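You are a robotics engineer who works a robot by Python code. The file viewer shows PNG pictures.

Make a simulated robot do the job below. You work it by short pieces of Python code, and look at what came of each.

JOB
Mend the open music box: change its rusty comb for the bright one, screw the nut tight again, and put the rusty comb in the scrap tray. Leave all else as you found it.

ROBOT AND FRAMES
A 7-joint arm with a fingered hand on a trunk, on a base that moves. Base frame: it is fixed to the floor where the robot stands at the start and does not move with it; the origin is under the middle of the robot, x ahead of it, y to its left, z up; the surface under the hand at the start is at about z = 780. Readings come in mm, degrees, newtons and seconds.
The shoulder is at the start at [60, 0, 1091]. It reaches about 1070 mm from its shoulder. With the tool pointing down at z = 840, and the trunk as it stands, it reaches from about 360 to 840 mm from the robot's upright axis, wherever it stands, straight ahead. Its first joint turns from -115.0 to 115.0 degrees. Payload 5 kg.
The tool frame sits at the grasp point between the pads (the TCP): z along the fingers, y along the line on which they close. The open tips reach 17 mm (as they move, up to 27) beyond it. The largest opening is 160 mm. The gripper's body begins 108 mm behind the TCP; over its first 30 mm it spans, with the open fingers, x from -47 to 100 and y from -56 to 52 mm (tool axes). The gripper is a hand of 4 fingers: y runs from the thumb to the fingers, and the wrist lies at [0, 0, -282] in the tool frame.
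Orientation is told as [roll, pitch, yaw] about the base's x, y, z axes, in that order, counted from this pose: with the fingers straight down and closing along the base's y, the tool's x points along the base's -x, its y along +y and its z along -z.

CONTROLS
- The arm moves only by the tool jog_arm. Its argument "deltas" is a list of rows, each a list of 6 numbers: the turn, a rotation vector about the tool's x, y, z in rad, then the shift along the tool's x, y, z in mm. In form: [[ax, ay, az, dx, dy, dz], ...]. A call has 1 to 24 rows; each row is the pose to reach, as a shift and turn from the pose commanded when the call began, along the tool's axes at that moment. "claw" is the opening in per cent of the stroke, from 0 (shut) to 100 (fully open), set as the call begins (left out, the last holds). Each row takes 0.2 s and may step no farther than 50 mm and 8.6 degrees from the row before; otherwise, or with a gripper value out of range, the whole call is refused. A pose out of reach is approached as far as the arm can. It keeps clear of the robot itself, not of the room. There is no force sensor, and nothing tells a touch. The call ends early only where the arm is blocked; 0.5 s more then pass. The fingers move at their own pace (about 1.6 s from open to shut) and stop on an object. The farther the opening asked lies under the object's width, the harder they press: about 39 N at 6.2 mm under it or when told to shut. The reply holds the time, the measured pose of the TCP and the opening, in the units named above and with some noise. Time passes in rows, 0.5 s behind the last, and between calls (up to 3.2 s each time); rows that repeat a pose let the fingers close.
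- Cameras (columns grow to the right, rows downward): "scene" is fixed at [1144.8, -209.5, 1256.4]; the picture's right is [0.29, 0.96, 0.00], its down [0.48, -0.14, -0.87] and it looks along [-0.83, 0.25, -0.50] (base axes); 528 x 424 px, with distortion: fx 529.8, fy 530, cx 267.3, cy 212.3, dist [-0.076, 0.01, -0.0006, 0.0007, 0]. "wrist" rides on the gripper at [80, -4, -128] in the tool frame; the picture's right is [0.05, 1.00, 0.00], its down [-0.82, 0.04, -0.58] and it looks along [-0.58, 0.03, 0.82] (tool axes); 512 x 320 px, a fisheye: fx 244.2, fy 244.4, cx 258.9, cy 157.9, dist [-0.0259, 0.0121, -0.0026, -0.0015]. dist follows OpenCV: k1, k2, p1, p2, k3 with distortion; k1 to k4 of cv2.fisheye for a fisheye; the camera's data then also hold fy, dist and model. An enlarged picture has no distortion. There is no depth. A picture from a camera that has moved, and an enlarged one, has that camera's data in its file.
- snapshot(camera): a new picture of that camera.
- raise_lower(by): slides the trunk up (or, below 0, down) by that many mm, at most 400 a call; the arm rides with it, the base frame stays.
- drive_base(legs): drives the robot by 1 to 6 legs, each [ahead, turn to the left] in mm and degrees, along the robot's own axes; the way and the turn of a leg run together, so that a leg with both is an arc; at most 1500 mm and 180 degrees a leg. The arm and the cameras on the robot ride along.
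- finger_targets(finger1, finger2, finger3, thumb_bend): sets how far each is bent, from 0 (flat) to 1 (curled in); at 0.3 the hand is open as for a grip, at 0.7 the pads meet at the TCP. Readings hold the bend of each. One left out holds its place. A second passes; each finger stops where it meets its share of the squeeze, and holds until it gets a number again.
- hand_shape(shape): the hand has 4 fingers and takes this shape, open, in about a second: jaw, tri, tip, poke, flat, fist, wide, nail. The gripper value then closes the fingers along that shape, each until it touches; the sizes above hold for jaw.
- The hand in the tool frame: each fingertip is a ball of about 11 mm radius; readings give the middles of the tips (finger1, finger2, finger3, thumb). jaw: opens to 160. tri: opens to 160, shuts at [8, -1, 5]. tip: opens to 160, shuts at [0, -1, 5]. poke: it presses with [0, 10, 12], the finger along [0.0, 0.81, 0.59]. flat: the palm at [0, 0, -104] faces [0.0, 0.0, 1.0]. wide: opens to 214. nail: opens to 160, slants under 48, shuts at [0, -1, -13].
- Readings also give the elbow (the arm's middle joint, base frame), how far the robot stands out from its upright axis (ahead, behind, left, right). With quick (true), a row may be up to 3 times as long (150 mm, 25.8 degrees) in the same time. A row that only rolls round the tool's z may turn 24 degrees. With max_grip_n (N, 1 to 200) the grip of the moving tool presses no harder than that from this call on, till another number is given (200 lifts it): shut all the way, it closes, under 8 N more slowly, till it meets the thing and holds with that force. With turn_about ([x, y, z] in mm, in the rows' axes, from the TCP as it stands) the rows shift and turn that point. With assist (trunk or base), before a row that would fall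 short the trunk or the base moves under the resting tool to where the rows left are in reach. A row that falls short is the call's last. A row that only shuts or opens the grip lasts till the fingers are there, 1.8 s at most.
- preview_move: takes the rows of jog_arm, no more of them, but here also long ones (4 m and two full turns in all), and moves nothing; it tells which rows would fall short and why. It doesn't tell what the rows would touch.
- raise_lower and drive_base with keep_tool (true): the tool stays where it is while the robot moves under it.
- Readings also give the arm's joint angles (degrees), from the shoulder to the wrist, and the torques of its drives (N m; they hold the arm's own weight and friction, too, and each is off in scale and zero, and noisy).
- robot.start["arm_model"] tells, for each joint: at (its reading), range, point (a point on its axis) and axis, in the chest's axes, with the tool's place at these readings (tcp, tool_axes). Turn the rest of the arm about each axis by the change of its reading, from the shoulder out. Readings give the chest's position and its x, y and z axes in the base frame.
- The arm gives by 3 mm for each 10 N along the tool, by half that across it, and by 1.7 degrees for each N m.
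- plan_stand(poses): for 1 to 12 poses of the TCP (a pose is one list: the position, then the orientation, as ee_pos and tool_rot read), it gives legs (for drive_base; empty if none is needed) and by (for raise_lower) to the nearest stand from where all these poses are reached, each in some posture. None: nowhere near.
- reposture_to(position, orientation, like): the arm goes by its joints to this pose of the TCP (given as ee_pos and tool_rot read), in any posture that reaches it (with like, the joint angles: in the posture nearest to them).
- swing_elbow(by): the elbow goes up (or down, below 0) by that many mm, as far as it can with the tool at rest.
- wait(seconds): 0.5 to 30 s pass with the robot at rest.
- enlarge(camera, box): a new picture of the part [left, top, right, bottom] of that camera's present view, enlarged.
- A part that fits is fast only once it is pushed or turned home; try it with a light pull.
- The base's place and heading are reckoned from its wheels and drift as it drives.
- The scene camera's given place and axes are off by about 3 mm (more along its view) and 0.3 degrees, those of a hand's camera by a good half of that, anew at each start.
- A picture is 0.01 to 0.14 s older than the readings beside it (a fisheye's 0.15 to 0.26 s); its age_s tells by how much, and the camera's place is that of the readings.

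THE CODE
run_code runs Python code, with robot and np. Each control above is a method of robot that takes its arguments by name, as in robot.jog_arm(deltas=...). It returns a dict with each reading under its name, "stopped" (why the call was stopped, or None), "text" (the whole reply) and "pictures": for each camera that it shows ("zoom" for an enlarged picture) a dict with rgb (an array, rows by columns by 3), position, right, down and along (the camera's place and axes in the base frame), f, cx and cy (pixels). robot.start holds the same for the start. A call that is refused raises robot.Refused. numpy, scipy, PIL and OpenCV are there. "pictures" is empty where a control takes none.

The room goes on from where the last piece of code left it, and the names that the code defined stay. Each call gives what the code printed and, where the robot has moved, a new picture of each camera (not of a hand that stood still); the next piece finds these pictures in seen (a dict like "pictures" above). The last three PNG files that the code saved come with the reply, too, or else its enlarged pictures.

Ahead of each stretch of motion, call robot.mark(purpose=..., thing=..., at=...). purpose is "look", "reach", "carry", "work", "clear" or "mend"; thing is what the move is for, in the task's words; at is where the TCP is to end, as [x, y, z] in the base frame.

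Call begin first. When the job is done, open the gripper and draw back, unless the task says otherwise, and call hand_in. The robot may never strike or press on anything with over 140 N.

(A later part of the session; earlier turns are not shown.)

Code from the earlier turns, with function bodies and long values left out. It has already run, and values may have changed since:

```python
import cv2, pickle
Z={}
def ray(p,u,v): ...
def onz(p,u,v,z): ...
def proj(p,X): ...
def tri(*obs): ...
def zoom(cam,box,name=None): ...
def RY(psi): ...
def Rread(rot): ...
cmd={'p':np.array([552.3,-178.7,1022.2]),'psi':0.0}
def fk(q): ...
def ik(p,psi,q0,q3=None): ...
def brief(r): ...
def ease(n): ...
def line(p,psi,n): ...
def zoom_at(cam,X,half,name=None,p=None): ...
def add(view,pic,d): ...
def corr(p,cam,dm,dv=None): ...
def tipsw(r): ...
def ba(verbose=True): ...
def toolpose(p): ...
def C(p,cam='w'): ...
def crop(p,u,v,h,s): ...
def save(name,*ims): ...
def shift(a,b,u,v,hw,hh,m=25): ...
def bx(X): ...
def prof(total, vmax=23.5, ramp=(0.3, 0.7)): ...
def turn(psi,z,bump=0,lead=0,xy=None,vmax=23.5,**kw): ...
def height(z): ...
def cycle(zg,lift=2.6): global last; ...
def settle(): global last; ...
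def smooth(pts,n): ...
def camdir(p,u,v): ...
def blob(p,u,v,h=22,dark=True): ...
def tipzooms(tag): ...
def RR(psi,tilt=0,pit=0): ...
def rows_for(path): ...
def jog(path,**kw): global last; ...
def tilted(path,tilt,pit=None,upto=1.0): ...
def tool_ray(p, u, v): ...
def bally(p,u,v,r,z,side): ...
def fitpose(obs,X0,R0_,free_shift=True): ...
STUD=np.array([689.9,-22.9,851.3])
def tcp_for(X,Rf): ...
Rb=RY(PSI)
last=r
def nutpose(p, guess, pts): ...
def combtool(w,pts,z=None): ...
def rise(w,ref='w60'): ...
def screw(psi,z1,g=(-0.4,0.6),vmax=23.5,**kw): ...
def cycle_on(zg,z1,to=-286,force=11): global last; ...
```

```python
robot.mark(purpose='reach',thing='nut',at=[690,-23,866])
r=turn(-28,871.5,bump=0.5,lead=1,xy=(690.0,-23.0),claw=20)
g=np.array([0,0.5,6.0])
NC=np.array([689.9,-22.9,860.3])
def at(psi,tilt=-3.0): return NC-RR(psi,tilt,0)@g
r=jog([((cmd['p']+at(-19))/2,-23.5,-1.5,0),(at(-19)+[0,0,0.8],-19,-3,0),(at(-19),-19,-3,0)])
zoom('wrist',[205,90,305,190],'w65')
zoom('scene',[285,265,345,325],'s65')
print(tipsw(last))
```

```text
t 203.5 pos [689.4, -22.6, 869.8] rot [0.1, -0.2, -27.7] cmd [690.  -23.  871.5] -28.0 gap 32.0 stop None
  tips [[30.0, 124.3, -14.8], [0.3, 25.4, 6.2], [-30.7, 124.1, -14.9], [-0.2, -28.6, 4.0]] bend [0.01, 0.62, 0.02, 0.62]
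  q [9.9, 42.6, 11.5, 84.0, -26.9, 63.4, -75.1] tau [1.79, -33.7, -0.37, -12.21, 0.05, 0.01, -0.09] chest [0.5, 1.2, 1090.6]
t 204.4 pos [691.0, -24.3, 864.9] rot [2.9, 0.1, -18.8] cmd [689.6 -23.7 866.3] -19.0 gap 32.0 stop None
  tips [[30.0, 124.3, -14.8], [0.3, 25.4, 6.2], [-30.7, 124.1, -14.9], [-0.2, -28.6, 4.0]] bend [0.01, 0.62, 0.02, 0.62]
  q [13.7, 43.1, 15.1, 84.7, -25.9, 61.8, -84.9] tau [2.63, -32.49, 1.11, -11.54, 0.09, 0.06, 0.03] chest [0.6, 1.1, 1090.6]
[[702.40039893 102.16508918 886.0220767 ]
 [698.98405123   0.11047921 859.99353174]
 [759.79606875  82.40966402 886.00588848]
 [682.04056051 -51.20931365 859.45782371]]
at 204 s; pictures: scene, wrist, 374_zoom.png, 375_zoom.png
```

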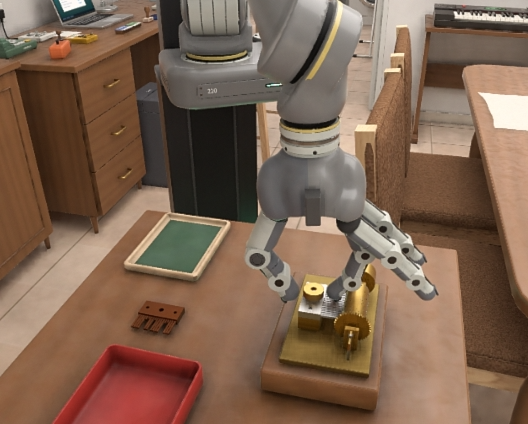

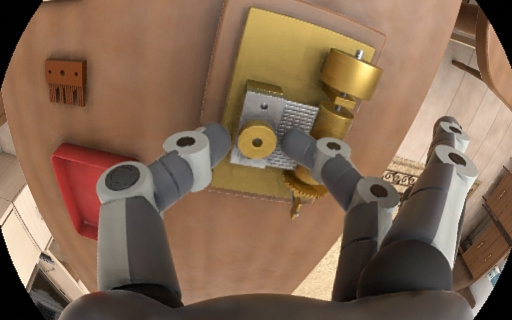

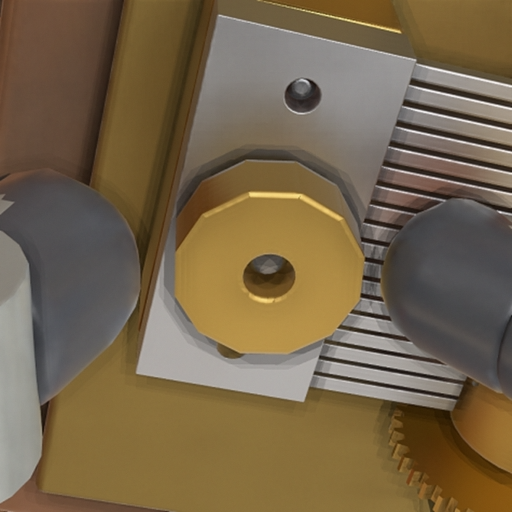

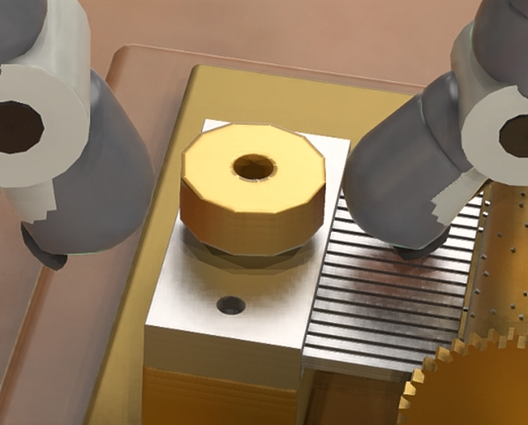

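```python
robot.mark(purpose='work',thing='nut',at=[690,-23,866])
NC=NC+RY(-19)@np.array([0,0.7,0])
r=jog([(at(-19),-19,-3,0)],claw=7,max_grip_n=25);settle()
zoom('scene',[285,265,345,325],'s66');zoom('wrist',[205,90,305,190],'w66')
def tighten(ps):
    a=cmd['psi'];n=int(np.ceil(abs(ps-a)/4))
    r=jog([(at(a+(ps-a)*t),a+(ps-a)*t,-3,0) for t in np.arange(1,n+1)/n]);settle();return r
if last['ee_pos'][2]<868:
    tighten(-34)
    zoom('scene',[285,265,345,325],'s67');zoom('wrist',[205,90,305,190],'w67')
    print([shift(Z['s66'],Z['s67'],u,v,16,16,14) for u,v in [(130,55),(200,72),(232,304),(150,365),(440,350)]])
    save('a.png',crop(Z['s65'],255,190,90,2),crop(Z['s66'],255,190,90,2),crop(Z['s67'],255,190,90,2))
    save('b.png',crop(Z['w65'],266,272,125,1.5),crop(Z['w66'],266,272,125,1.5),crop(Z['w67'],266,272,125,1.5))
```

```text
t 205.7 pos [689.9, -23.4, 864.7] rot [2.9, 0.1, -18.9] cmd [689.9 -23.  866.3] -19.0 gap 20.1 stop None
  tips [[29.9, 111.5, -4.3], [0.3, 18.6, 5.1], [-30.1, 111.4, -4.2], [-0.3, -20.9, 2.4]] bend [0.14, 0.66, 0.14, 0.65]
  q [13.6, 43.1, 15.1, 84.8, -25.9, 61.7, -84.7] tau [1.95, -33.98, 0.81, -12.3, 0.08, 0.14, -0.03] chest [0.6, 1.1, 1090.6]
t 206.2 pos [689.9, -23.4, 864.8] rot [2.9, 0.1, -18.9] cmd [689.9 -23.  866.3] -19.0 gap 20.2 stop None
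  tips [[30.3, 98.5, 3.2], [0.3, 18.6, 5.1], [-29.5, 97.7, 2.6], [-0.3, -20.9, 2.4]] bend [0.24, 0.66, 0.24, 0.65]
  q [13.6, 43.1, 15.1, 84.9, -25.9, 61.7, -84.7] tau [1.37, -34.0, 0.85, -12.72, 0.18, 0.05, 0.05] chest [0.6, 1.1, 1090.6]
t 207.8 pos [689.8, -23.5, 865.0] rot [2.9, 0.2, -33.7] cmd [689.7 -22.9 866.3] -34.0 gap 20.2 stop None
  tips [[31.0, 95.1, 4.3], [-0.3, 18.8, 6.5], [-29.6, 94.8, 5.9], [-0.3, -20.9, 2.4]] bend [0.26, 0.66, 0.27, 0.65]
  q [11.3, 42.2, 11.8, 85.7, -23.0, 60.3, -70.9] tau [1.76, -36.75, 0.48, -14.35, 0.06, 0.15, 0.03] chest [0.7, 1.1, 1090.5]
t 208.3 pos [689.9, -23.5, 865.0] rot [2.9, 0.2, -33.7] cmd [689.7 -22.9 866.3] -34.0 gap 20.2 stop None
  tips [[31.0, 95.1, 4.3], [-0.3, 18.8, 6.5], [-29.6, 94.8, 5.9], [-0.3, -20.9, 2.4]] bend [0.26, 0.66, 0.27, 0.65]
  q [11.3, 42.2, 11.8, 85.6, -23.0, 60.3, -71.0] tau [1.55, -36.13, 0.88, -14.33, 0.12, -0.27, 0.05] chest [0.8, 1.1, 1090.5]
[(-5.0, 14.0, 0.83), (0.02, 0.07, 1.0), (-0.37, -0.05, 0.99), (0.0, -14.0, 0.97), (0.0, 0.4, 0.76)]
at 208 s; pictures: scene, wrist, a.png, b.png
```

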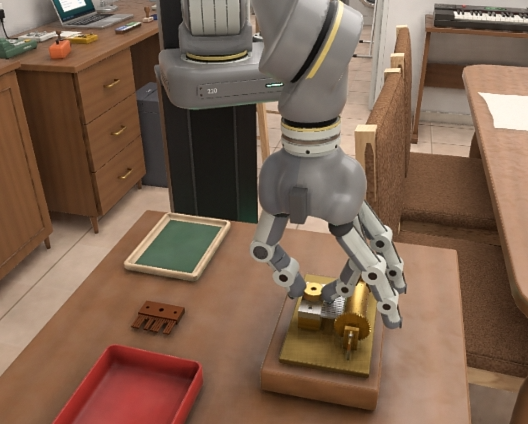

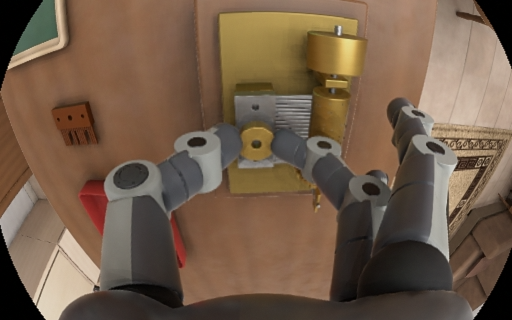

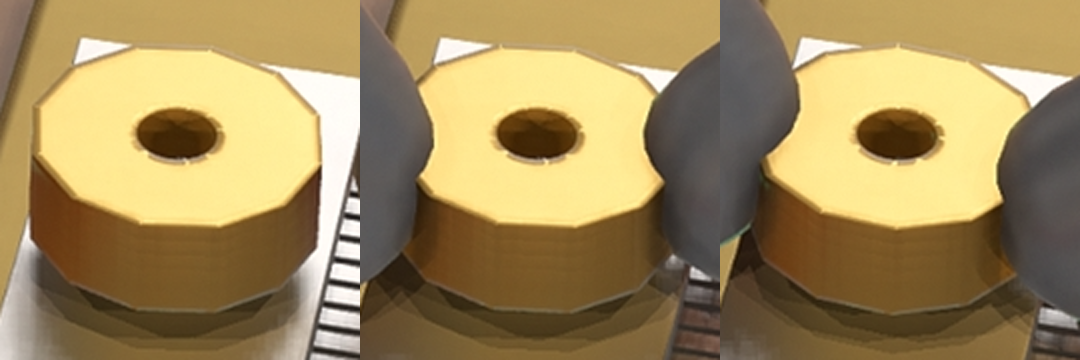

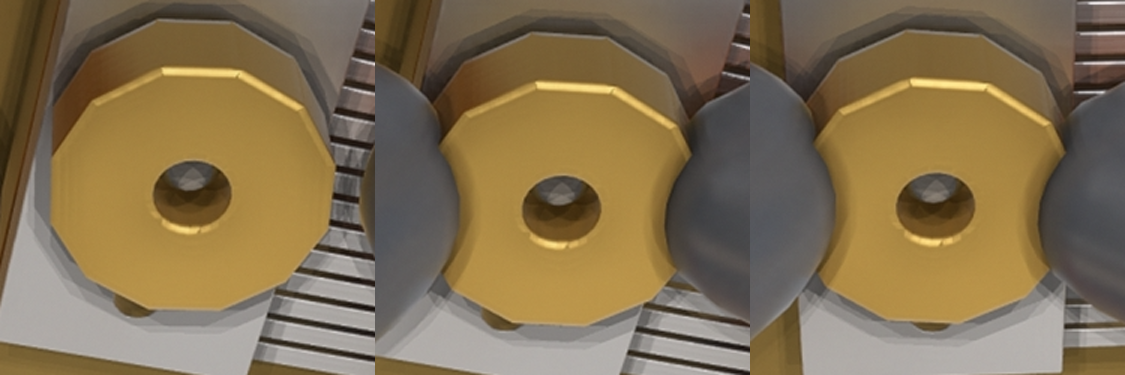

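```python
tighten(-57)
zoom('scene',[285,265,345,325],'s68');zoom('wrist',[205,90,305,190],'w68')
print([shift(Z['s66'],Z['s68'],u,v,16,16,14) for u,v in [(200,72),(232,304),(152,325),(440,350)]])
save('a.png',crop(Z['s67'],255,190,90,2),crop(Z['s68'],255,190,90,2))
save('b.png',crop(Z['w67'],266,272,125,2),crop(Z['w68'],266,272,125,2))
```

```text
t 210.0 pos [688.8, -21.6, 864.4] rot [3.1, 0.2, -56.8] cmd [689.4 -22.7 866.3] -57.0 gap 20.4 stop None
  tips [[31.0, 95.1, 4.3], [-0.3, 18.8, 6.5], [-29.6, 94.8, 5.9], [-0.3, -20.9, 2.4]] bend [0.26, 0.66, 0.27, 0.65]
  q [7.3, 41.1, 6.4, 87.1, -18.4, 57.9, -49.3] tau [2.42, -33.94, -1.18, -13.23, 0.13, -0.26, 0.2] chest [0.6, 1.0, 1090.6]
t 210.5 pos [688.8, -21.6, 864.3] rot [3.1, 0.1, -56.8] cmd [689.4 -22.7 866.3] -57.0 gap 20.4 stop None
  tips [[31.0, 95.1, 4.3], [-0.3, 18.8, 6.5], [-29.6, 94.8, 5.9], [-0.3, -20.9, 2.4]] bend [0.26, 0.66, 0.27, 0.65]
  q [7.4, 41.1, 6.4, 87.1, -18.4, 57.9, -49.4] tau [1.5, -34.39, -0.42, -13.82, 0.14, -0.09, 0.22] chest [0.6, 1.1, 1090.6]
[(14.0, 2.0, 0.59), (-1.34, -0.02, 0.99), (-2.33, -0.72, 0.93), (0.11, 1.11, 0.73)]
at 210 s; pictures: scene, wrist, a.png, b.png
```

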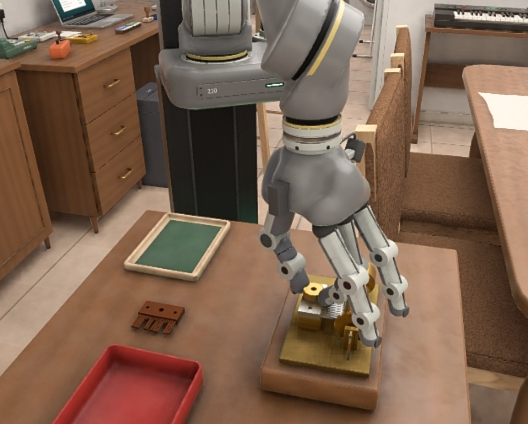

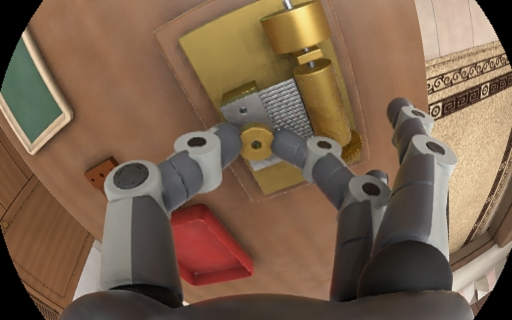

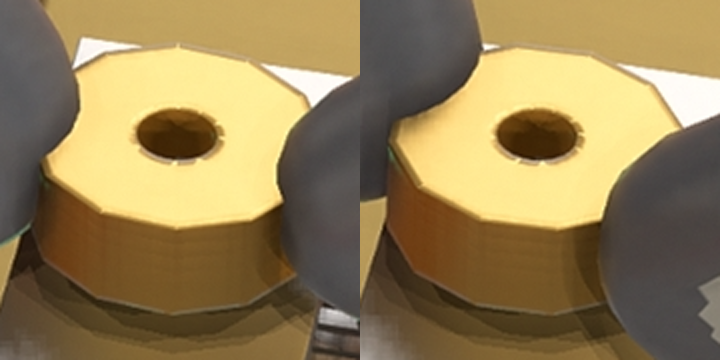

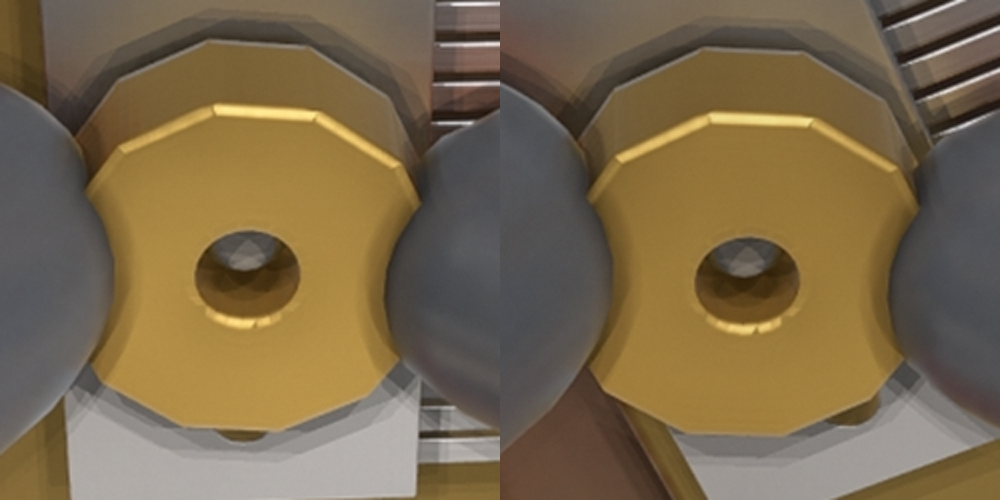

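```python
r=jog([(at(-57),-57,-3,0)]*2,claw=5,max_grip_n=35)
tighten(-64)
zoom('scene',[285,265,345,325],'s69');zoom('wrist',[205,90,305,190],'w69')
z=zoom('scene',[270,245,400,385],'box69')
print([shift(Z['box17'],z,u,v,16,16,12) for u,v in [(100,345),(358,390),(45,375)]])
save('a.png',crop(Z['s68'],255,190,90,2),crop(Z['s69'],255,190,90,2))
save('b.png',crop(Z['w68'],266,272,125,2),crop(Z['w69'],266,272,125,2))
```

```text
t 211.0 pos [688.9, -21.5, 864.3] rot [3.2, 0.2, -56.7] cmd [689.4 -22.7 866.3] -57.0 gap 20.2 stop None
  tips [[31.0, 95.1, 4.3], [-0.3, 18.8, 6.5], [-29.6, 94.8, 5.9], [-0.3, -20.9, 2.4]] bend [0.26, 0.66, 0.27, 0.65]
  q [7.4, 41.1, 6.5, 87.2, -18.4, 57.7, -49.4] tau [1.91, -35.21, -0.17, -13.18, 0.15, -0.16, 0.27] chest [0.6, 1.1, 1090.6]
t 211.7 pos [689.1, -21.7, 864.6] rot [3.4, 0.3, -63.0] cmd [689.4 -22.6 866.3] -64.0 gap 20.4 stop None
  tips [[31.0, 95.1, 4.3], [-0.3, 18.8, 6.5], [-29.6, 94.8, 5.9], [-0.3, -20.9, 2.4]] bend [0.26, 0.66, 0.27, 0.65]
  q [6.4, 40.7, 5.1, 87.8, -16.9, 57.0, -43.7] tau [2.3, -35.08, -1.4, -14.74, 0.17, -0.92, 0.31] chest [0.4, 1.1, 1090.6]
t 212.2 pos [689.0, -21.7, 864.6] rot [3.5, 0.3, -63.2] cmd [689.4 -22.6 866.3] -64.0 gap 20.4 stop None
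  tips [[31.0, 95.1, 4.3], [-0.3, 18.8, 6.5], [-29.6, 94.8, 5.9], [-0.3, -20.9, 2.4]] bend [0.26, 0.66, 0.27, 0.65]
  q [6.4, 40.7, 5.1, 87.8, -16.9, 56.9, -43.6] tau [3.02, -35.36, -2.08, -14.65, -0.01, -0.92, 0.32] chest [0.4, 1.2, 1090.6]
[(-0.17, 0.15, 0.99), (0.15, 0.47, 0.99), (-0.1, 0.59, 0.96)]
at 212 s; pictures: scene, wrist, a.png, b.png
```

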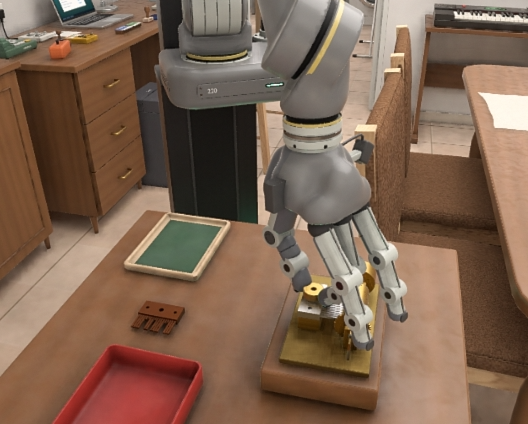

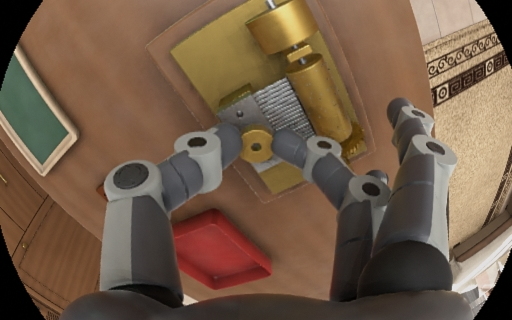

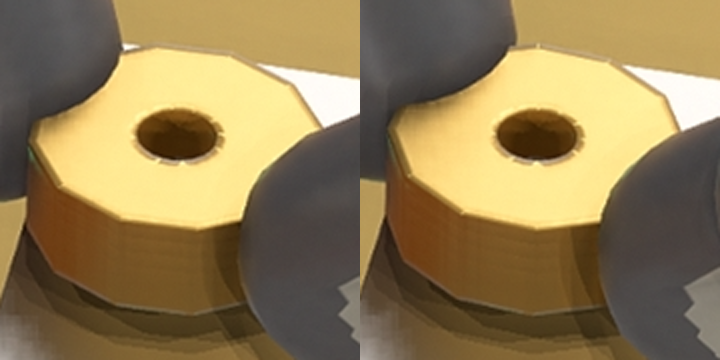

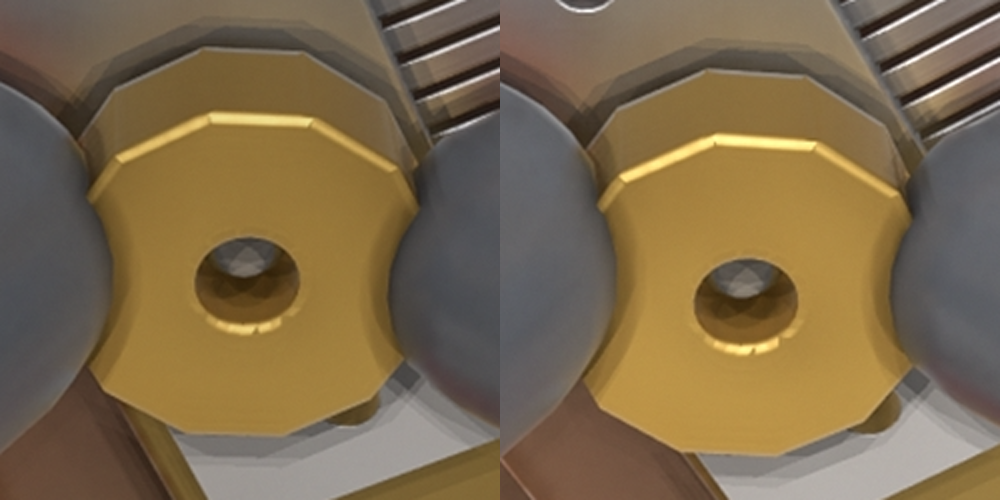

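```python
zoom('scene',[325,305,385,370],'s70')
T=tipsw(last);print([(Rb.T@(t-STUD)).round(1) for t in T])
```

```text
[array([-97.3, -24.4, -15. ]), array([-16.5,  -9.3,  -8. ]), array([-64.2, -75.1, -13. ]), array([17. , 12.4, -9.6])]
at 212 s; pictures: 398_zoom.png
```

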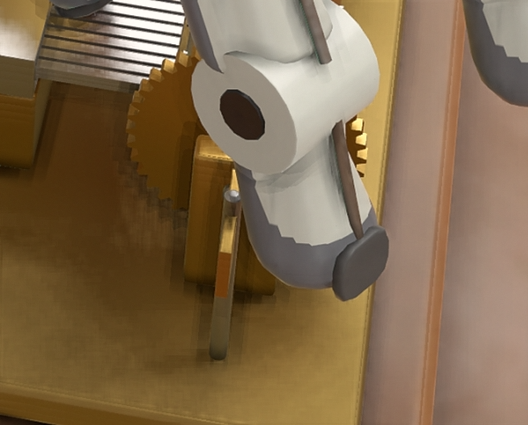

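```python
robot.mark(purpose='reach',thing='nut',at=[690,-23,867])
NC=NC+[0,0,1.0]
pss=[-62,-60,-53,-45,-37,-29,-21,-14,-9,-7]
r=jog([(at(p_),p_,-3,0) for p_ in pss],claw=20)
robot.mark(purpose='work',thing='nut',at=[690,-23,867])
r=jog([(at(-7),-7,-3,0)],claw=5,max_grip_n=30)
zoom('scene',[285,265,345,325],'s71');zoom('wrist',[205,90,305,190],'w71')
if last['ee_pos'][2]<869:
    tighten(-32)
    zoom('scene',[285,265,345,325],'s72');zoom('wrist',[205,90,305,190],'w72')
    save('a.png',crop(Z['s69'],255,190,90,2),crop(Z['s71'],255,190,90,2),crop(Z['s72'],255,190,90,2))
    save('b.png',crop(Z['w71'],266,272,125,2),crop(Z['w72'],266,272,125,2))
```

```text
t 214.6 pos [690.7, -21.4, 867.0] rot [3.0, 0.1, -6.8] cmd [690.  -23.  867.3] -7.0 gap 32.0 stop None
  tips [[30.4, 124.8, -15.5], [-0.4, 26.4, 5.9], [-30.2, 125.2, -14.9], [0.1, -28.3, 3.7]] bend [0.02, 0.62, 0.01, 0.62]
  q [15.3, 43.6, 17.8, 84.2, -28.4, 63.2, -95.9] tau [2.09, -33.51, 1.08, -12.1, -0.03, 0.06, 0.03] chest [0.5, 1.1, 1090.6]
t 215.7 pos [689.0, -22.5, 866.3] rot [3.0, 0.1, -7.1] cmd [690.  -23.  867.3] -7.0 gap 19.8 stop None
  tips [[29.9, 111.6, -4.8], [-0.7, 18.8, 6.3], [-30.3, 110.9, -3.7], [-0.1, -21.8, 2.8]] bend [0.13, 0.66, 0.13, 0.65]
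  q [15.3, 43.7, 17.7, 84.2, -28.3, 63.1, -95.7] tau [1.79, -34.59, 1.86, -13.17, 0.17, -0.09, 0.02] chest [0.6, 1.1, 1090.5]
t 217.4 pos [689.3, -22.5, 866.3] rot [3.3, 0.1, -31.7] cmd [689.7 -22.9 867.3] -32.0 gap 19.5 stop None
  tips [[29.6, 94.1, 3.8], [-0.3, 18.4, 6.4], [-30.3, 95.4, 4.0], [-0.1, -21.8, 2.8]] bend [0.27, 0.67, 0.27, 0.65]
  q [11.8, 42.2, 12.5, 85.6, -23.3, 60.3, -72.8] tau [1.36, -35.29, 2.3, -13.61, 0.56, -0.44, 0.05] chest [0.5, 1.0, 1090.6]
t 217.9 pos [689.3, -22.5, 866.3] rot [3.3, 0.1, -31.7] cmd [689.7 -22.9 867.3] -32.0 gap 19.5 stop None
  tips [[29.6, 94.1, 3.8], [-0.3, 18.4, 6.4], [-30.3, 95.4, 4.0], [-0.1, -21.8, 2.8]] bend [0.27, 0.67, 0.27, 0.65]
  q [11.8, 42.2, 12.5, 85.6, -23.3, 60.3, -72.8] tau [1.2, -34.98, 2.16, -13.69, 0.49, -0.26, 0.06] chest [0.6, 1.0, 1090.6]
at 218 s; pictures: scene, wrist, a.png, b.png
```

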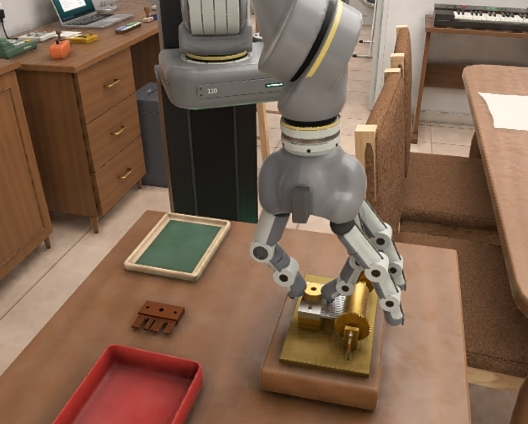

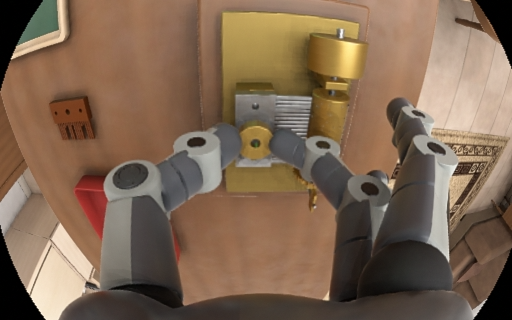

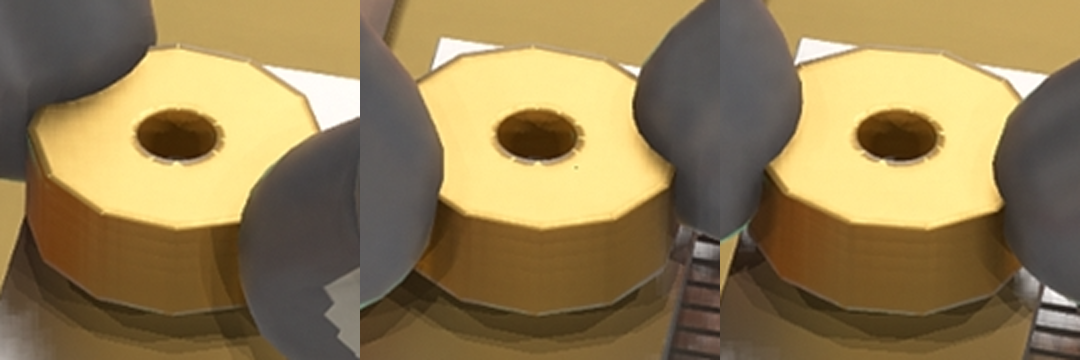

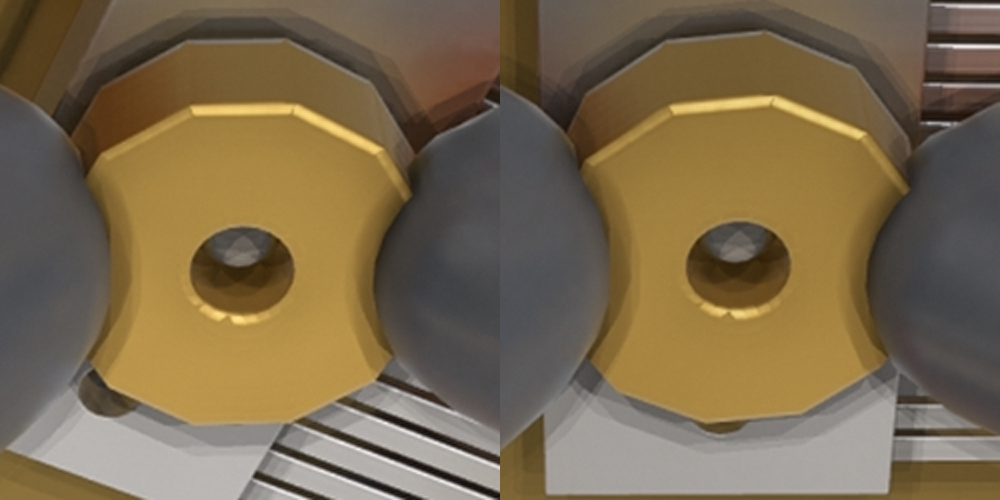

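```python
z=zoom('scene',[285,270,355,340],'nut72')
def holec(p,u,v,hw=24,hh=18):
    g=p['rgb'][v-hh:v+hh,u-hw:u+hw].astype(float).sum(2);bg=np.median(np.r_[g[0],g[-1]]);m=np.clip((0.62*bg-g)/(0.2*bg),0,1)
    yy,xx=np.mgrid[v-hh:v+hh,u-hw:u+hw];return round((m*xx).sum()/m.sum(),2),round((m*yy).sum()/m.sum(),2),round(m.sum())
print('start',holec(Z['nut0'],225,108),'9',holec(Z['nut9'],225,111),'now',holec(z,225,111))
print('ref0',[shift(Z['nut0'],z,u,v,18,18,10) for u,v in [(135,340),(255,355),(430,350),(447,385)]])
print('ref9',[shift(Z['nut9'],z,u,v,18,18,10) for u,v in [(135,343),(255,358),(430,353),(447,388)]])
for k in ('s8','s15','s18','s65','s66','s67','s68','s69','s71','s72'): print(k,holec(Z[k],255,int({'s15':161,'s18':156}.get(k,166)),28,21))
```

```text
start (np.float64(224.49), np.float64(108.13), 577) 9 (np.float64(224.35), np.float64(110.8), 601) now (np.float64(224.11), np.float64(112.85), 594)
ref0 [(0.24, 6.62, 0.84), (-10.0, 5.0, 0.6), (1.62, 4.96, 0.94), (1.81, 5.26, 0.92)]
ref9 [(0.23, 0.9, 0.92), (-0.04, 0.44, 0.88), (0.3, 0.71, 0.96), (-0.01, 1.09, 0.95)]
s8 (np.float64(253.57), np.float64(165.17), 817)
s15 (np.float64(255.78), np.float64(162.35), 887)
s18 (np.float64(254.18), np.float64(155.83), 837)
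s65 (np.float64(253.24), np.float64(166.69), 813)
s66 (np.float64(253.25), np.float64(166.68), 814)
s67 (np.float64(253.27), np.float64(166.93), 814)
s68 (np.float64(253.29), np.float64(167.15), 808)
s69 (np.float64(253.35), np.float64(167.27), 810)
s71 (np.float64(253.24), np.float64(167.19), 815)
s72 (np.float64(253.27), np.float64(167.52), 812)
at 218 s; pictures: 408_zoom.png
```

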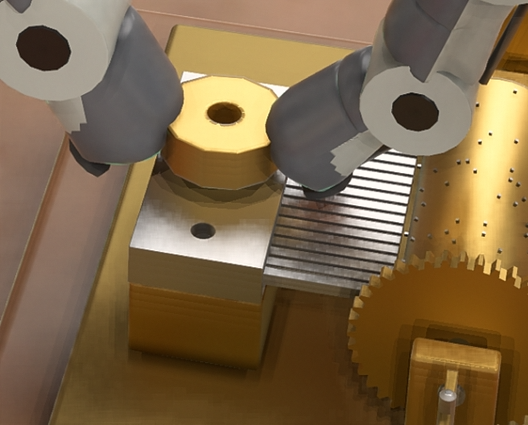

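```python
save('c.png',crop(Z['w5'],268,281,35,6),crop(Z['w6'],269,277,35,6),crop(Z['wb'],265,276,35,6))
tighten(-53)
zoom('scene',[285,265,345,325],'s73');zoom('wrist',[205,90,305,190],'w73')
print(holec(Z['s73'],255,166,28,21))
save('a.png',crop(Z['s72'],255,190,90,2),crop(Z['s73'],255,190,90,2))
save('b.png',crop(Z['w72'],266,272,125,2),crop(Z['w73'],266,272,125,2))
```

```text
t 219.4 pos [689.1, -22.5, 866.5] rot [3.0, 0.2, -52.7] cmd [689.5 -22.7 867.3] -53.0 gap 19.6 stop None
  tips [[29.6, 94.1, 3.8], [-0.3, 18.4, 6.4], [-30.3, 95.4, 4.0], [-0.1, -21.8, 2.8]] bend [0.27, 0.66, 0.27, 0.65]
  q [8.1, 41.3, 7.5, 86.6, -19.4, 58.6, -53.3] tau [1.49, -34.57, -0.67, -13.88, 0.17, -0.06, 0.1] chest [0.6, 1.1, 1090.6]
t 219.9 pos [689.1, -22.6, 866.5] rot [2.9, 0.2, -52.5] cmd [689.5 -22.7 867.3] -53.0 gap 19.6 stop None
  tips [[29.6, 94.1, 3.8], [-0.3, 18.4, 6.4], [-30.3, 95.4, 4.0], [-0.1, -21.8, 2.8]] bend [0.27, 0.66, 0.27, 0.65]
  q [8.2, 41.3, 7.5, 86.6, -19.4, 58.6, -53.3] tau [1.93, -34.68, -1.0, -13.76, 0.18, -0.26, 0.12] chest [0.6, 1.2, 1090.6]
(np.float64(253.31), np.float64(167.66), 809)
at 220 s; pictures: scene, wrist, c.png, a.png, b.png
```

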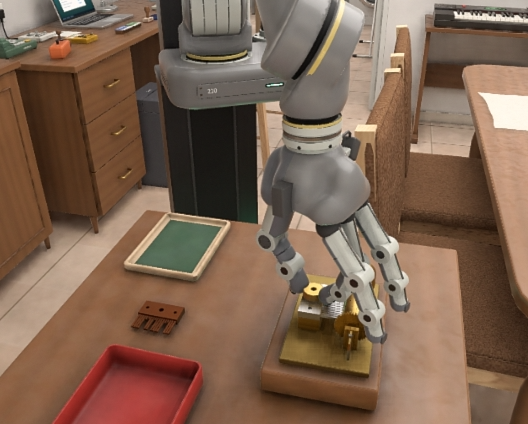

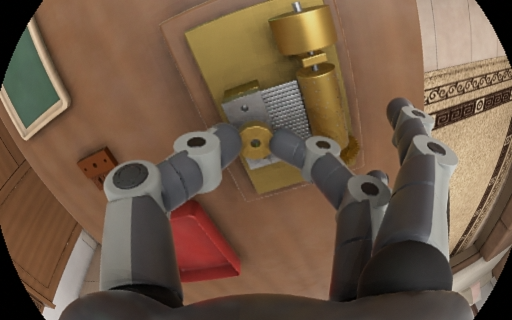

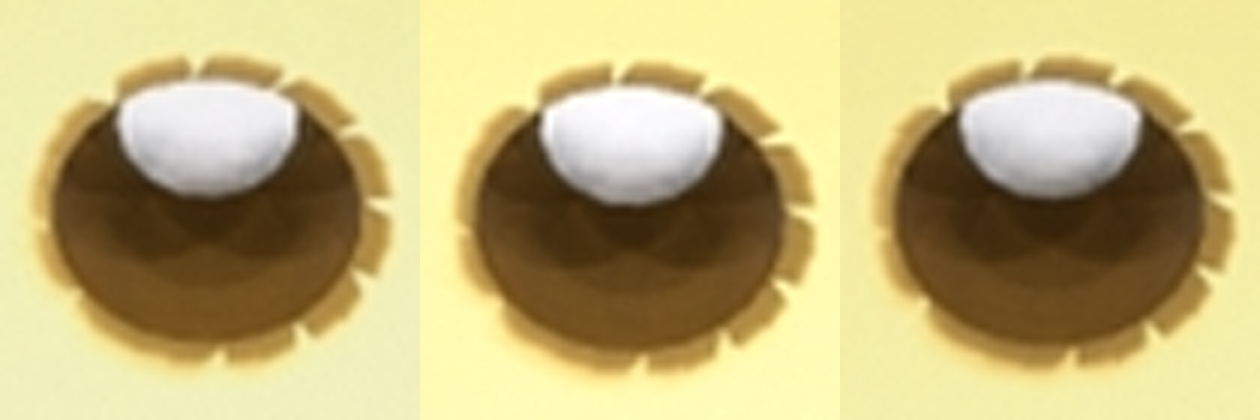

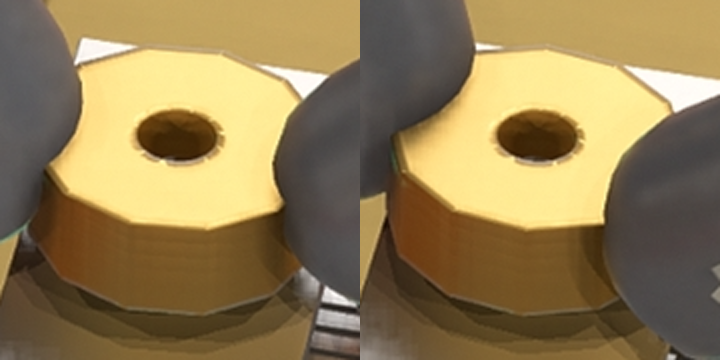

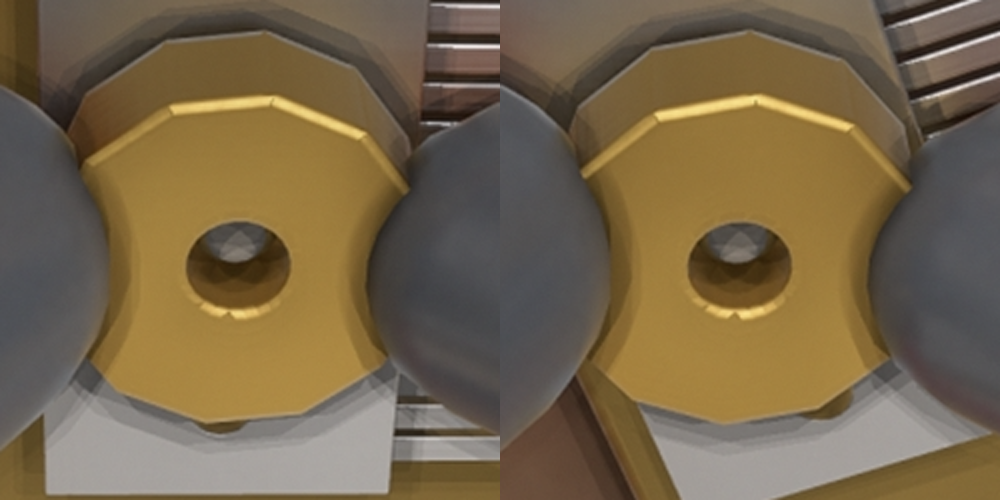

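```python
def bore(p,u,v,s=8,h=36,show=None):
    im=cv2.resize(np.ascontiguousarray(p['rgb'][v-h:v+h,u-h:u+h]),None,fx=s,fy=s,interpolation=cv2.INTER_CUBIC).astype(float)
    return im.astype(np.uint8)
save('c.png',bore(Z['wnut3'],246,269,6,35),bore(Z['wnut2'],229,292,6,35),bore(Z['w73'],261,280,6,35))
def depth(p,u0,v0,h=35,s=6):
    im=bore(p,u0,v0,s,h).astype(float);g=im.sum(2);c=h*s
    # column through the hole's centre
    col=g[:,c-12:c+12].mean(1);bl=im[:,c-12:c+12,2].mean(1)
    row=g[c+10:c+30].mean(0)
    lo=np.median(row[c-60:c+60]);hi=np.median(row[:20])
    return col,bl
for k,u,v in [('wnut3',246,269),('wnut2',229,292),('w5',268,281),('w6',269,277),('wb',265,276)]:
    p=Z[k];im=bore(p,u,v,6,35).astype(float);R_,B_=im[...,0],im[...,2];c=210
    top=np.median(R_[:20]);dark=np.median(R_[c+30:c+80,c-40:c+40])
    white=(B_>0.5*(B_[c-110:c-20,c-40:c+40].max()+np.median(B_[c+30:c+80,c-40:c+40])))
    hole=(R_<dark+0.3*(top-dark))
    cs,_=cv2.findContours(hole.astype(np.uint8),cv2.RETR_EXTERNAL,cv2.CHAIN_APPROX_NONE);cn=max(cs,key=cv2.contourArea)
    ys=np.where(hole[:,c-15:c+15].mean(1)>0.5)[0];yb=ys.max()
    wcol=white[:,c-25:c+15].mean(1)>0.5;ys2=np.where(wcol[c-130:c+60])[0]+c-130;ys_=ys2.max()
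    xs=np.where(hole[c+5:c+15].mean(0)>0.5)[0]
    o,d1=ray(C(p),u,v-35+(yb+1)/6-0.5);_,d2=ray(C(p),u,v-35+(ys_+1)/6-0.5)
    X1=o+d1*(864.3-o[2])/d1[2];t1=np.hypot(d1[0],d1[1])/-d1[2];t2=np.hypot(d2[0],d2[1])/-d2[2];Hh_=o[2]-864.3
    # hole's far rim at r=3.2, stud's far rim at r=1.85
    dep=(Hh_*t1-3.2+1.85)/t2-Hh_
    print(k,yb,ys_,xs.min(),xs.max(),'depth',round(dep,2),'view',round(np.degrees(np.arctan(t1)),1))
```

```text
wnut3 341 211 63 344 depth 4.02 view 29.4
wnut2 333 223 90 342 depth 4.06 view 24.4
w5 341 187 53 360 depth 4.22 view 33.0
w6 349 196 56 365 depth 4.16 view 32.9
wb 345 186 56 365 depth 4.46 view 32.8
at 220 s; pictures: c.png
```

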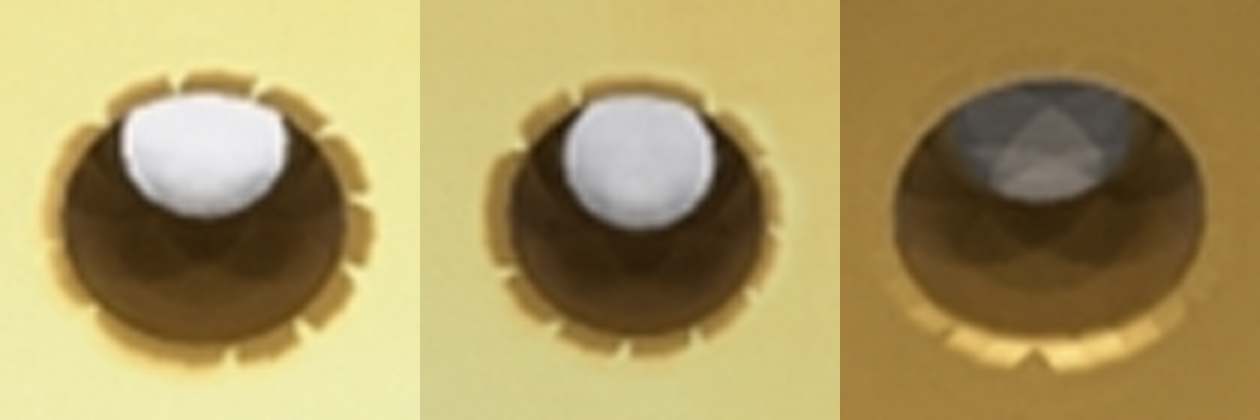

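```python
def regrip(ps,force):
    robot.mark(purpose='reach',thing='nut',at=[690,-23,867])
    a=cmd['psi'];pss=[a+0.5]+[a+(ps-a)*t for t in prof(ps-a,8.3,(0.5,))]
    r=jog([(at(p_),p_,-3,0) for p_ in pss],claw=20)
    robot.mark(purpose='work',thing='nut',at=[690,-23,867])
    return jog([(at(ps),ps,-3,0)],claw=4,max_grip_n=force)
NC=NC+[0,0,-0.4]
regrip(-10,40)
zoom('scene',[285,265,345,325],'s74');zoom('wrist',[205,90,305,190],'w74')
if last['ee_pos'][2]<869:
    tighten(-32)
    zoom('scene',[285,265,345,325],'s75');zoom('wrist',[205,90,305,190],'w75')
    print(holec(Z['s74'],255,166,28,21),holec(Z['s75'],255,166,28,21))
    save('a.png',crop(Z['s73'],255,190,90,2),crop(Z['s74'],255,190,90,2),crop(Z['s75'],255,190,90,2))
    save('b.png',crop(Z['w74'],266,272,125,2),crop(Z['w75'],266,272,125,2))
```

```text
t 222.2 pos [690.0, -22.7, 867.4] rot [3.0, 0.0, -10.1] cmd [690.  -23.  866.9] -10.0 gap 33.5 stop None
  tips [[29.9, 124.6, -14.8], [-0.5, 25.7, 5.7], [-30.1, 123.6, -14.5], [0.3, -29.0, 3.0]] bend [0.02, 0.62, 0.02, 0.61]
  q [15.0, 43.4, 17.2, 84.5, -27.6, 62.6, -92.7] tau [1.95, -31.59, 1.3, -12.27, 0.01, -0.06, -0.07] chest [0.5, 1.1, 1090.6]
t 224.0 pos [689.7, -21.9, 865.5] rot [3.2, 0.0, -10.0] cmd [690.  -23.  866.9] -10.0 gap 21.6 stop None
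  tips [[29.6, 96.1, 3.5], [0.3, 19.2, 4.8], [-29.3, 96.3, 3.7], [-0.5, -20.7, 2.1]] bend [0.25, 0.66, 0.25, 0.64]
  q [15.1, 43.4, 17.3, 84.6, -27.6, 62.5, -93.0] tau [3.26, -36.47, 0.72, -13.37, -0.09, 0.22, 0.07] chest [0.8, 1.3, 1090.5]
t 225.5 pos [689.8, -21.9, 865.7] rot [2.9, 0.0, -31.1] cmd [689.7 -22.9 866.9] -32.0 gap 21.5 stop None
  tips [[30.5, 95.2, 5.2], [0.3, 19.2, 4.8], [-30.3, 94.9, 4.9], [-0.6, -21.2, 2.6]] bend [0.27, 0.66, 0.27, 0.65]
  q [11.7, 42.2, 12.5, 85.7, -23.6, 60.3, -73.0] tau [2.72, -36.33, -0.34, -14.88, 0.21, -0.08, 0.29] chest [0.8, 1.3, 1090.6]
t 226.0 pos [689.8, -21.9, 865.7] rot [2.9, 0.0, -31.0] cmd [689.7 -22.9 866.9] -32.0 gap 21.5 stop None
  tips [[30.5, 95.2, 5.2], [0.3, 19.2, 4.8], [-30.3, 94.9, 4.9], [-0.6, -21.2, 2.6]] bend [0.27, 0.66, 0.27, 0.65]
  q [11.7, 42.2, 12.5, 85.7, -23.6, 60.3, -73.0] tau [2.87, -36.37, -0.26, -14.94, 0.06, -0.29, 0.27] chest [0.7, 1.2, 1090.6]
(np.float64(253.28), np.float64(167.64), 818) (np.float64(253.3), np.float64(167.79), 811)
at 226 s; pictures: scene, wrist, a.png, b.png
```

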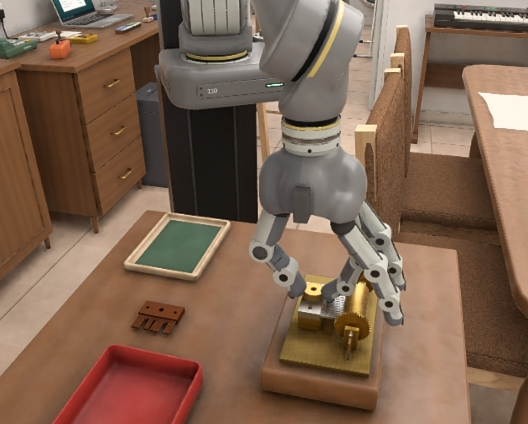

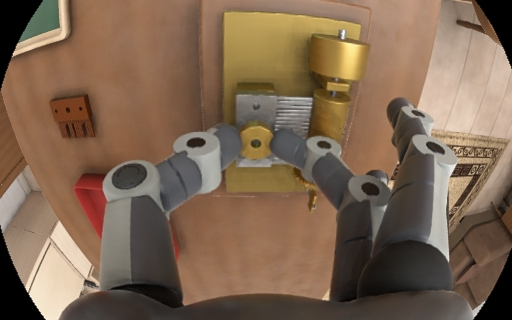

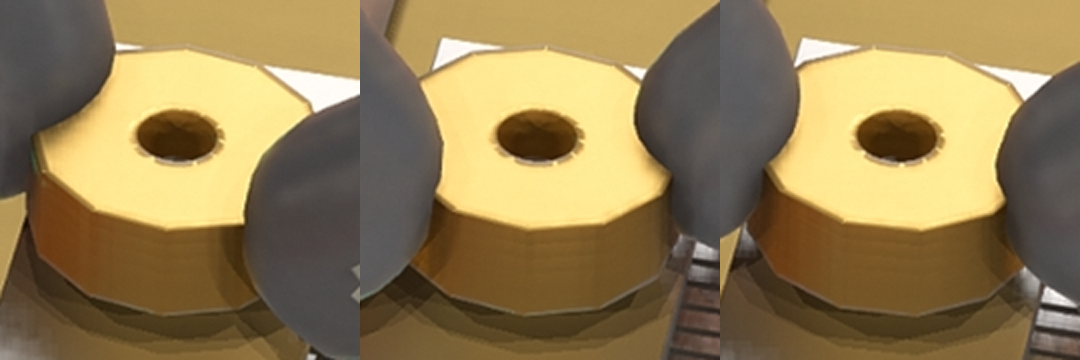

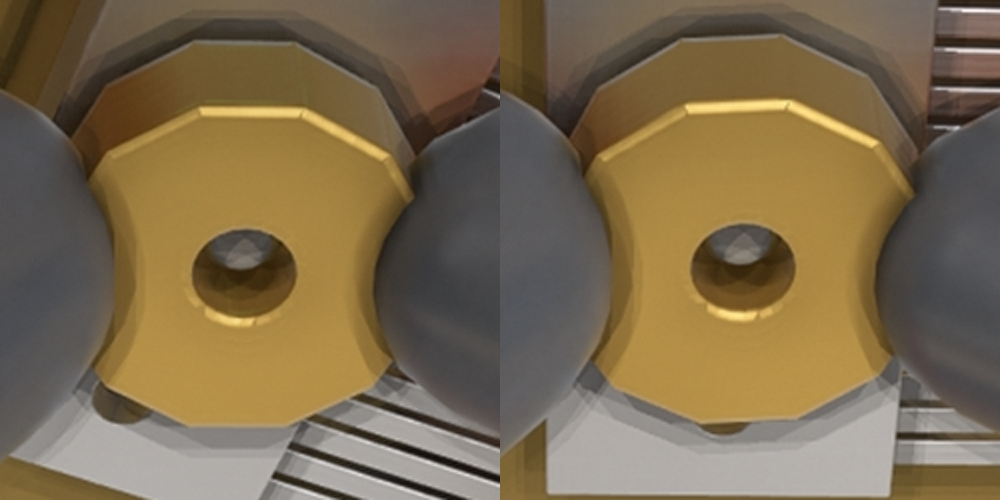

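```python
tighten(-44)
zoom('scene',[285,265,345,325],'s76');zoom('wrist',[205,90,305,190],'w76')
print(holec(Z['s76'],255,166,28,21))
z=zoom('scene',[270,245,400,385],'box76')
print([shift(Z['box17'],z,u,v,16,16,12) for u,v in [(100,345),(358,390),(45,375)]])
save('a.png',crop(Z['s75'],255,190,90,2),crop(Z['s76'],255,190,90,2))
save('b.png',crop(Z['w75'],266,272,125,2),crop(Z['w76'],266,272,125,2))
```

```text
t 227.3 pos [690.7, -22.7, 866.0] rot [3.2, 0.0, -43.3] cmd [689.6 -22.8 866.9] -44.0 gap 21.5 stop None
  tips [[30.5, 95.2, 5.2], [0.3, 19.2, 4.8], [-30.3, 94.9, 4.9], [-0.6, -21.2, 2.6]] bend [0.27, 0.66, 0.27, 0.64]
  q [9.9, 41.6, 9.8, 86.3, -21.1, 59.0, -61.8] tau [0.42, -34.0, 1.51, -11.03, 0.77, 1.45, 0.32] chest [0.9, 0.9, 1090.6]
t 227.8 pos [690.6, -22.7, 866.0] rot [3.2, 0.0, -43.3] cmd [689.6 -22.8 866.9] -44.0 gap 21.5 stop None
  tips [[30.5, 95.2, 5.2], [0.3, 19.2, 4.8], [-30.3, 94.9, 4.9], [-0.6, -21.2, 2.6]] bend [0.27, 0.66, 0.27, 0.64]
  q [9.9, 41.6, 9.8, 86.4, -21.1, 59.0, -61.8] tau [1.16, -34.04, 1.17, -12.37, 0.7, 1.47, 0.36] chest [0.9, 0.9, 1090.6]
(np.float64(253.34), np.float64(167.8), 808)
[(-0.24, 0.08, 0.98), (0.21, 0.72, 0.98), (-0.0, 0.35, 0.96)]
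at 228 s; pictures: scene, wrist, a.png, b.png
```

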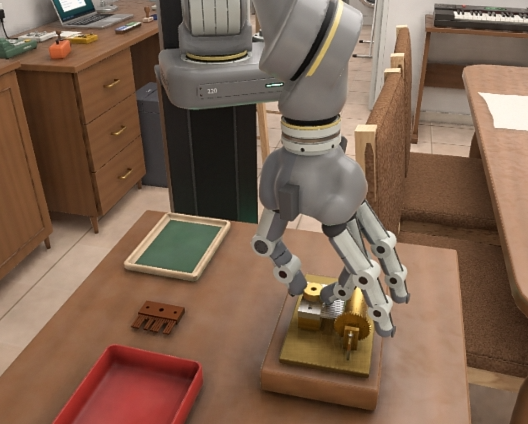

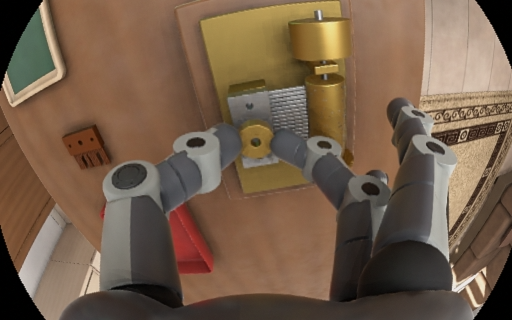

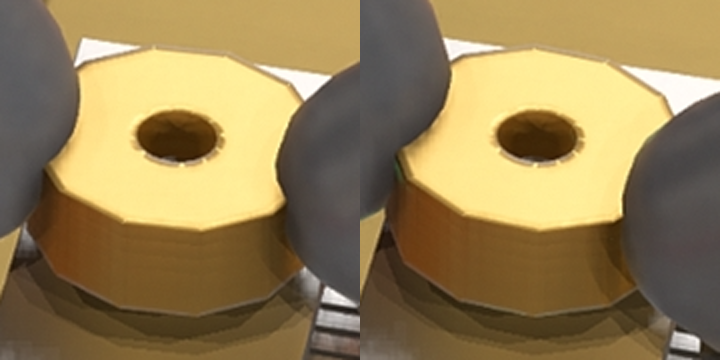

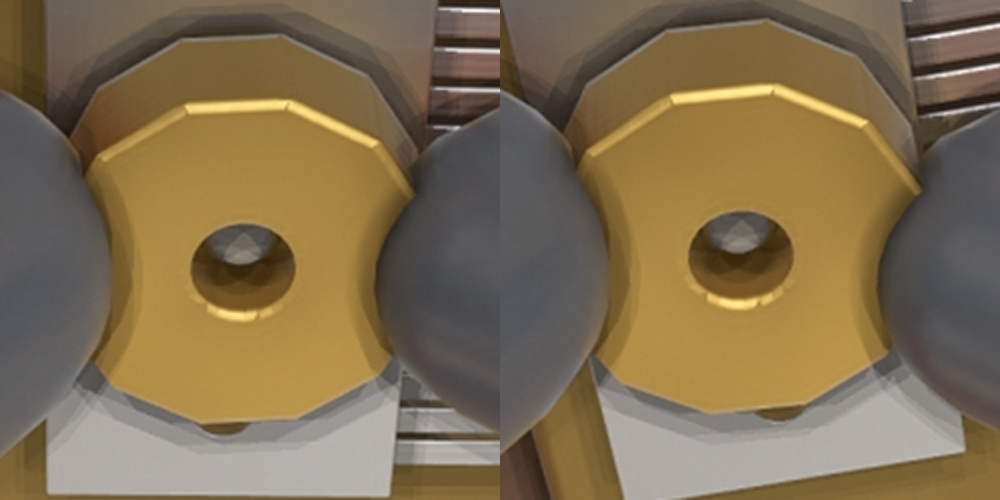

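```python
tighten(-53)
zoom('scene',[285,265,345,325],'s77');zoom('wrist',[205,90,305,190],'w77')
print(holec(Z['s77'],255,166,28,21))
z=zoom('scene',[270,245,400,385],'box77')
print([shift(Z['box17'],z,u,v,16,16,12) for u,v in [(100,345),(358,390),(45,375)]])
save('a.png',crop(Z['s76'],255,190,90,2),crop(Z['s77'],255,190,90,2))
save('b.png',crop(Z['w76'],266,272,125,2),crop(Z['w77'],266,272,125,2))
```

```text
t 228.9 pos [691.6, -25.3, 871.3] rot [3.2, -0.3, -53.0] cmd [689.5 -22.7 866.9] -53.0 gap 8.7 stop None
  tips [[30.5, 111.2, -4.6], [-0.3, 7.6, 2.9], [-30.2, 111.8, -5.1], [0.0, -14.1, 2.2]] bend [0.12, 0.72, 0.13, 0.68]
  q [8.1, 40.9, 7.3, 86.6, -19.6, 58.6, -52.8] tau [-1.35, -27.47, 2.55, -7.58, 1.06, 2.54, 0.06] chest [0.5, 0.7, 1090.7]
t 229.4 pos [691.2, -26.0, 871.7] rot [3.2, -0.4, -53.2] cmd [689.5 -22.7 866.9] -53.0 gap 6.1 stop None
  tips [[30.0, 112.2, -5.7], [0.1, 4.9, 2.5], [-29.2, 112.8, -6.4], [-0.3, -12.3, 2.0]] bend [0.12, 0.72, 0.12, 0.68]
  q [8.1, 40.9, 7.2, 86.5, -19.7, 58.7, -52.8] tau [-2.17, -28.06, 4.07, -8.22, 1.26, 2.19, -0.03] chest [0.3, -0.8, 1091.3]
code102:5: RuntimeWarning: invalid value encountered in scalar divide
  yy,xx=np.mgrid[v-hh:v+hh,u-hw:u+hw];return round((m*xx).sum()/m.sum(),2),round((m*yy).sum()/m.sum(),2),round(m.sum())
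(np.float64(nan), np.float64(nan), 0)
[(-12.0, 12.0, 0.51), (1.0, -12.0, 0.32), (12.0, -12.0, 0.39)]
at 229 s; pictures: scene, wrist, a.png, b.png
```

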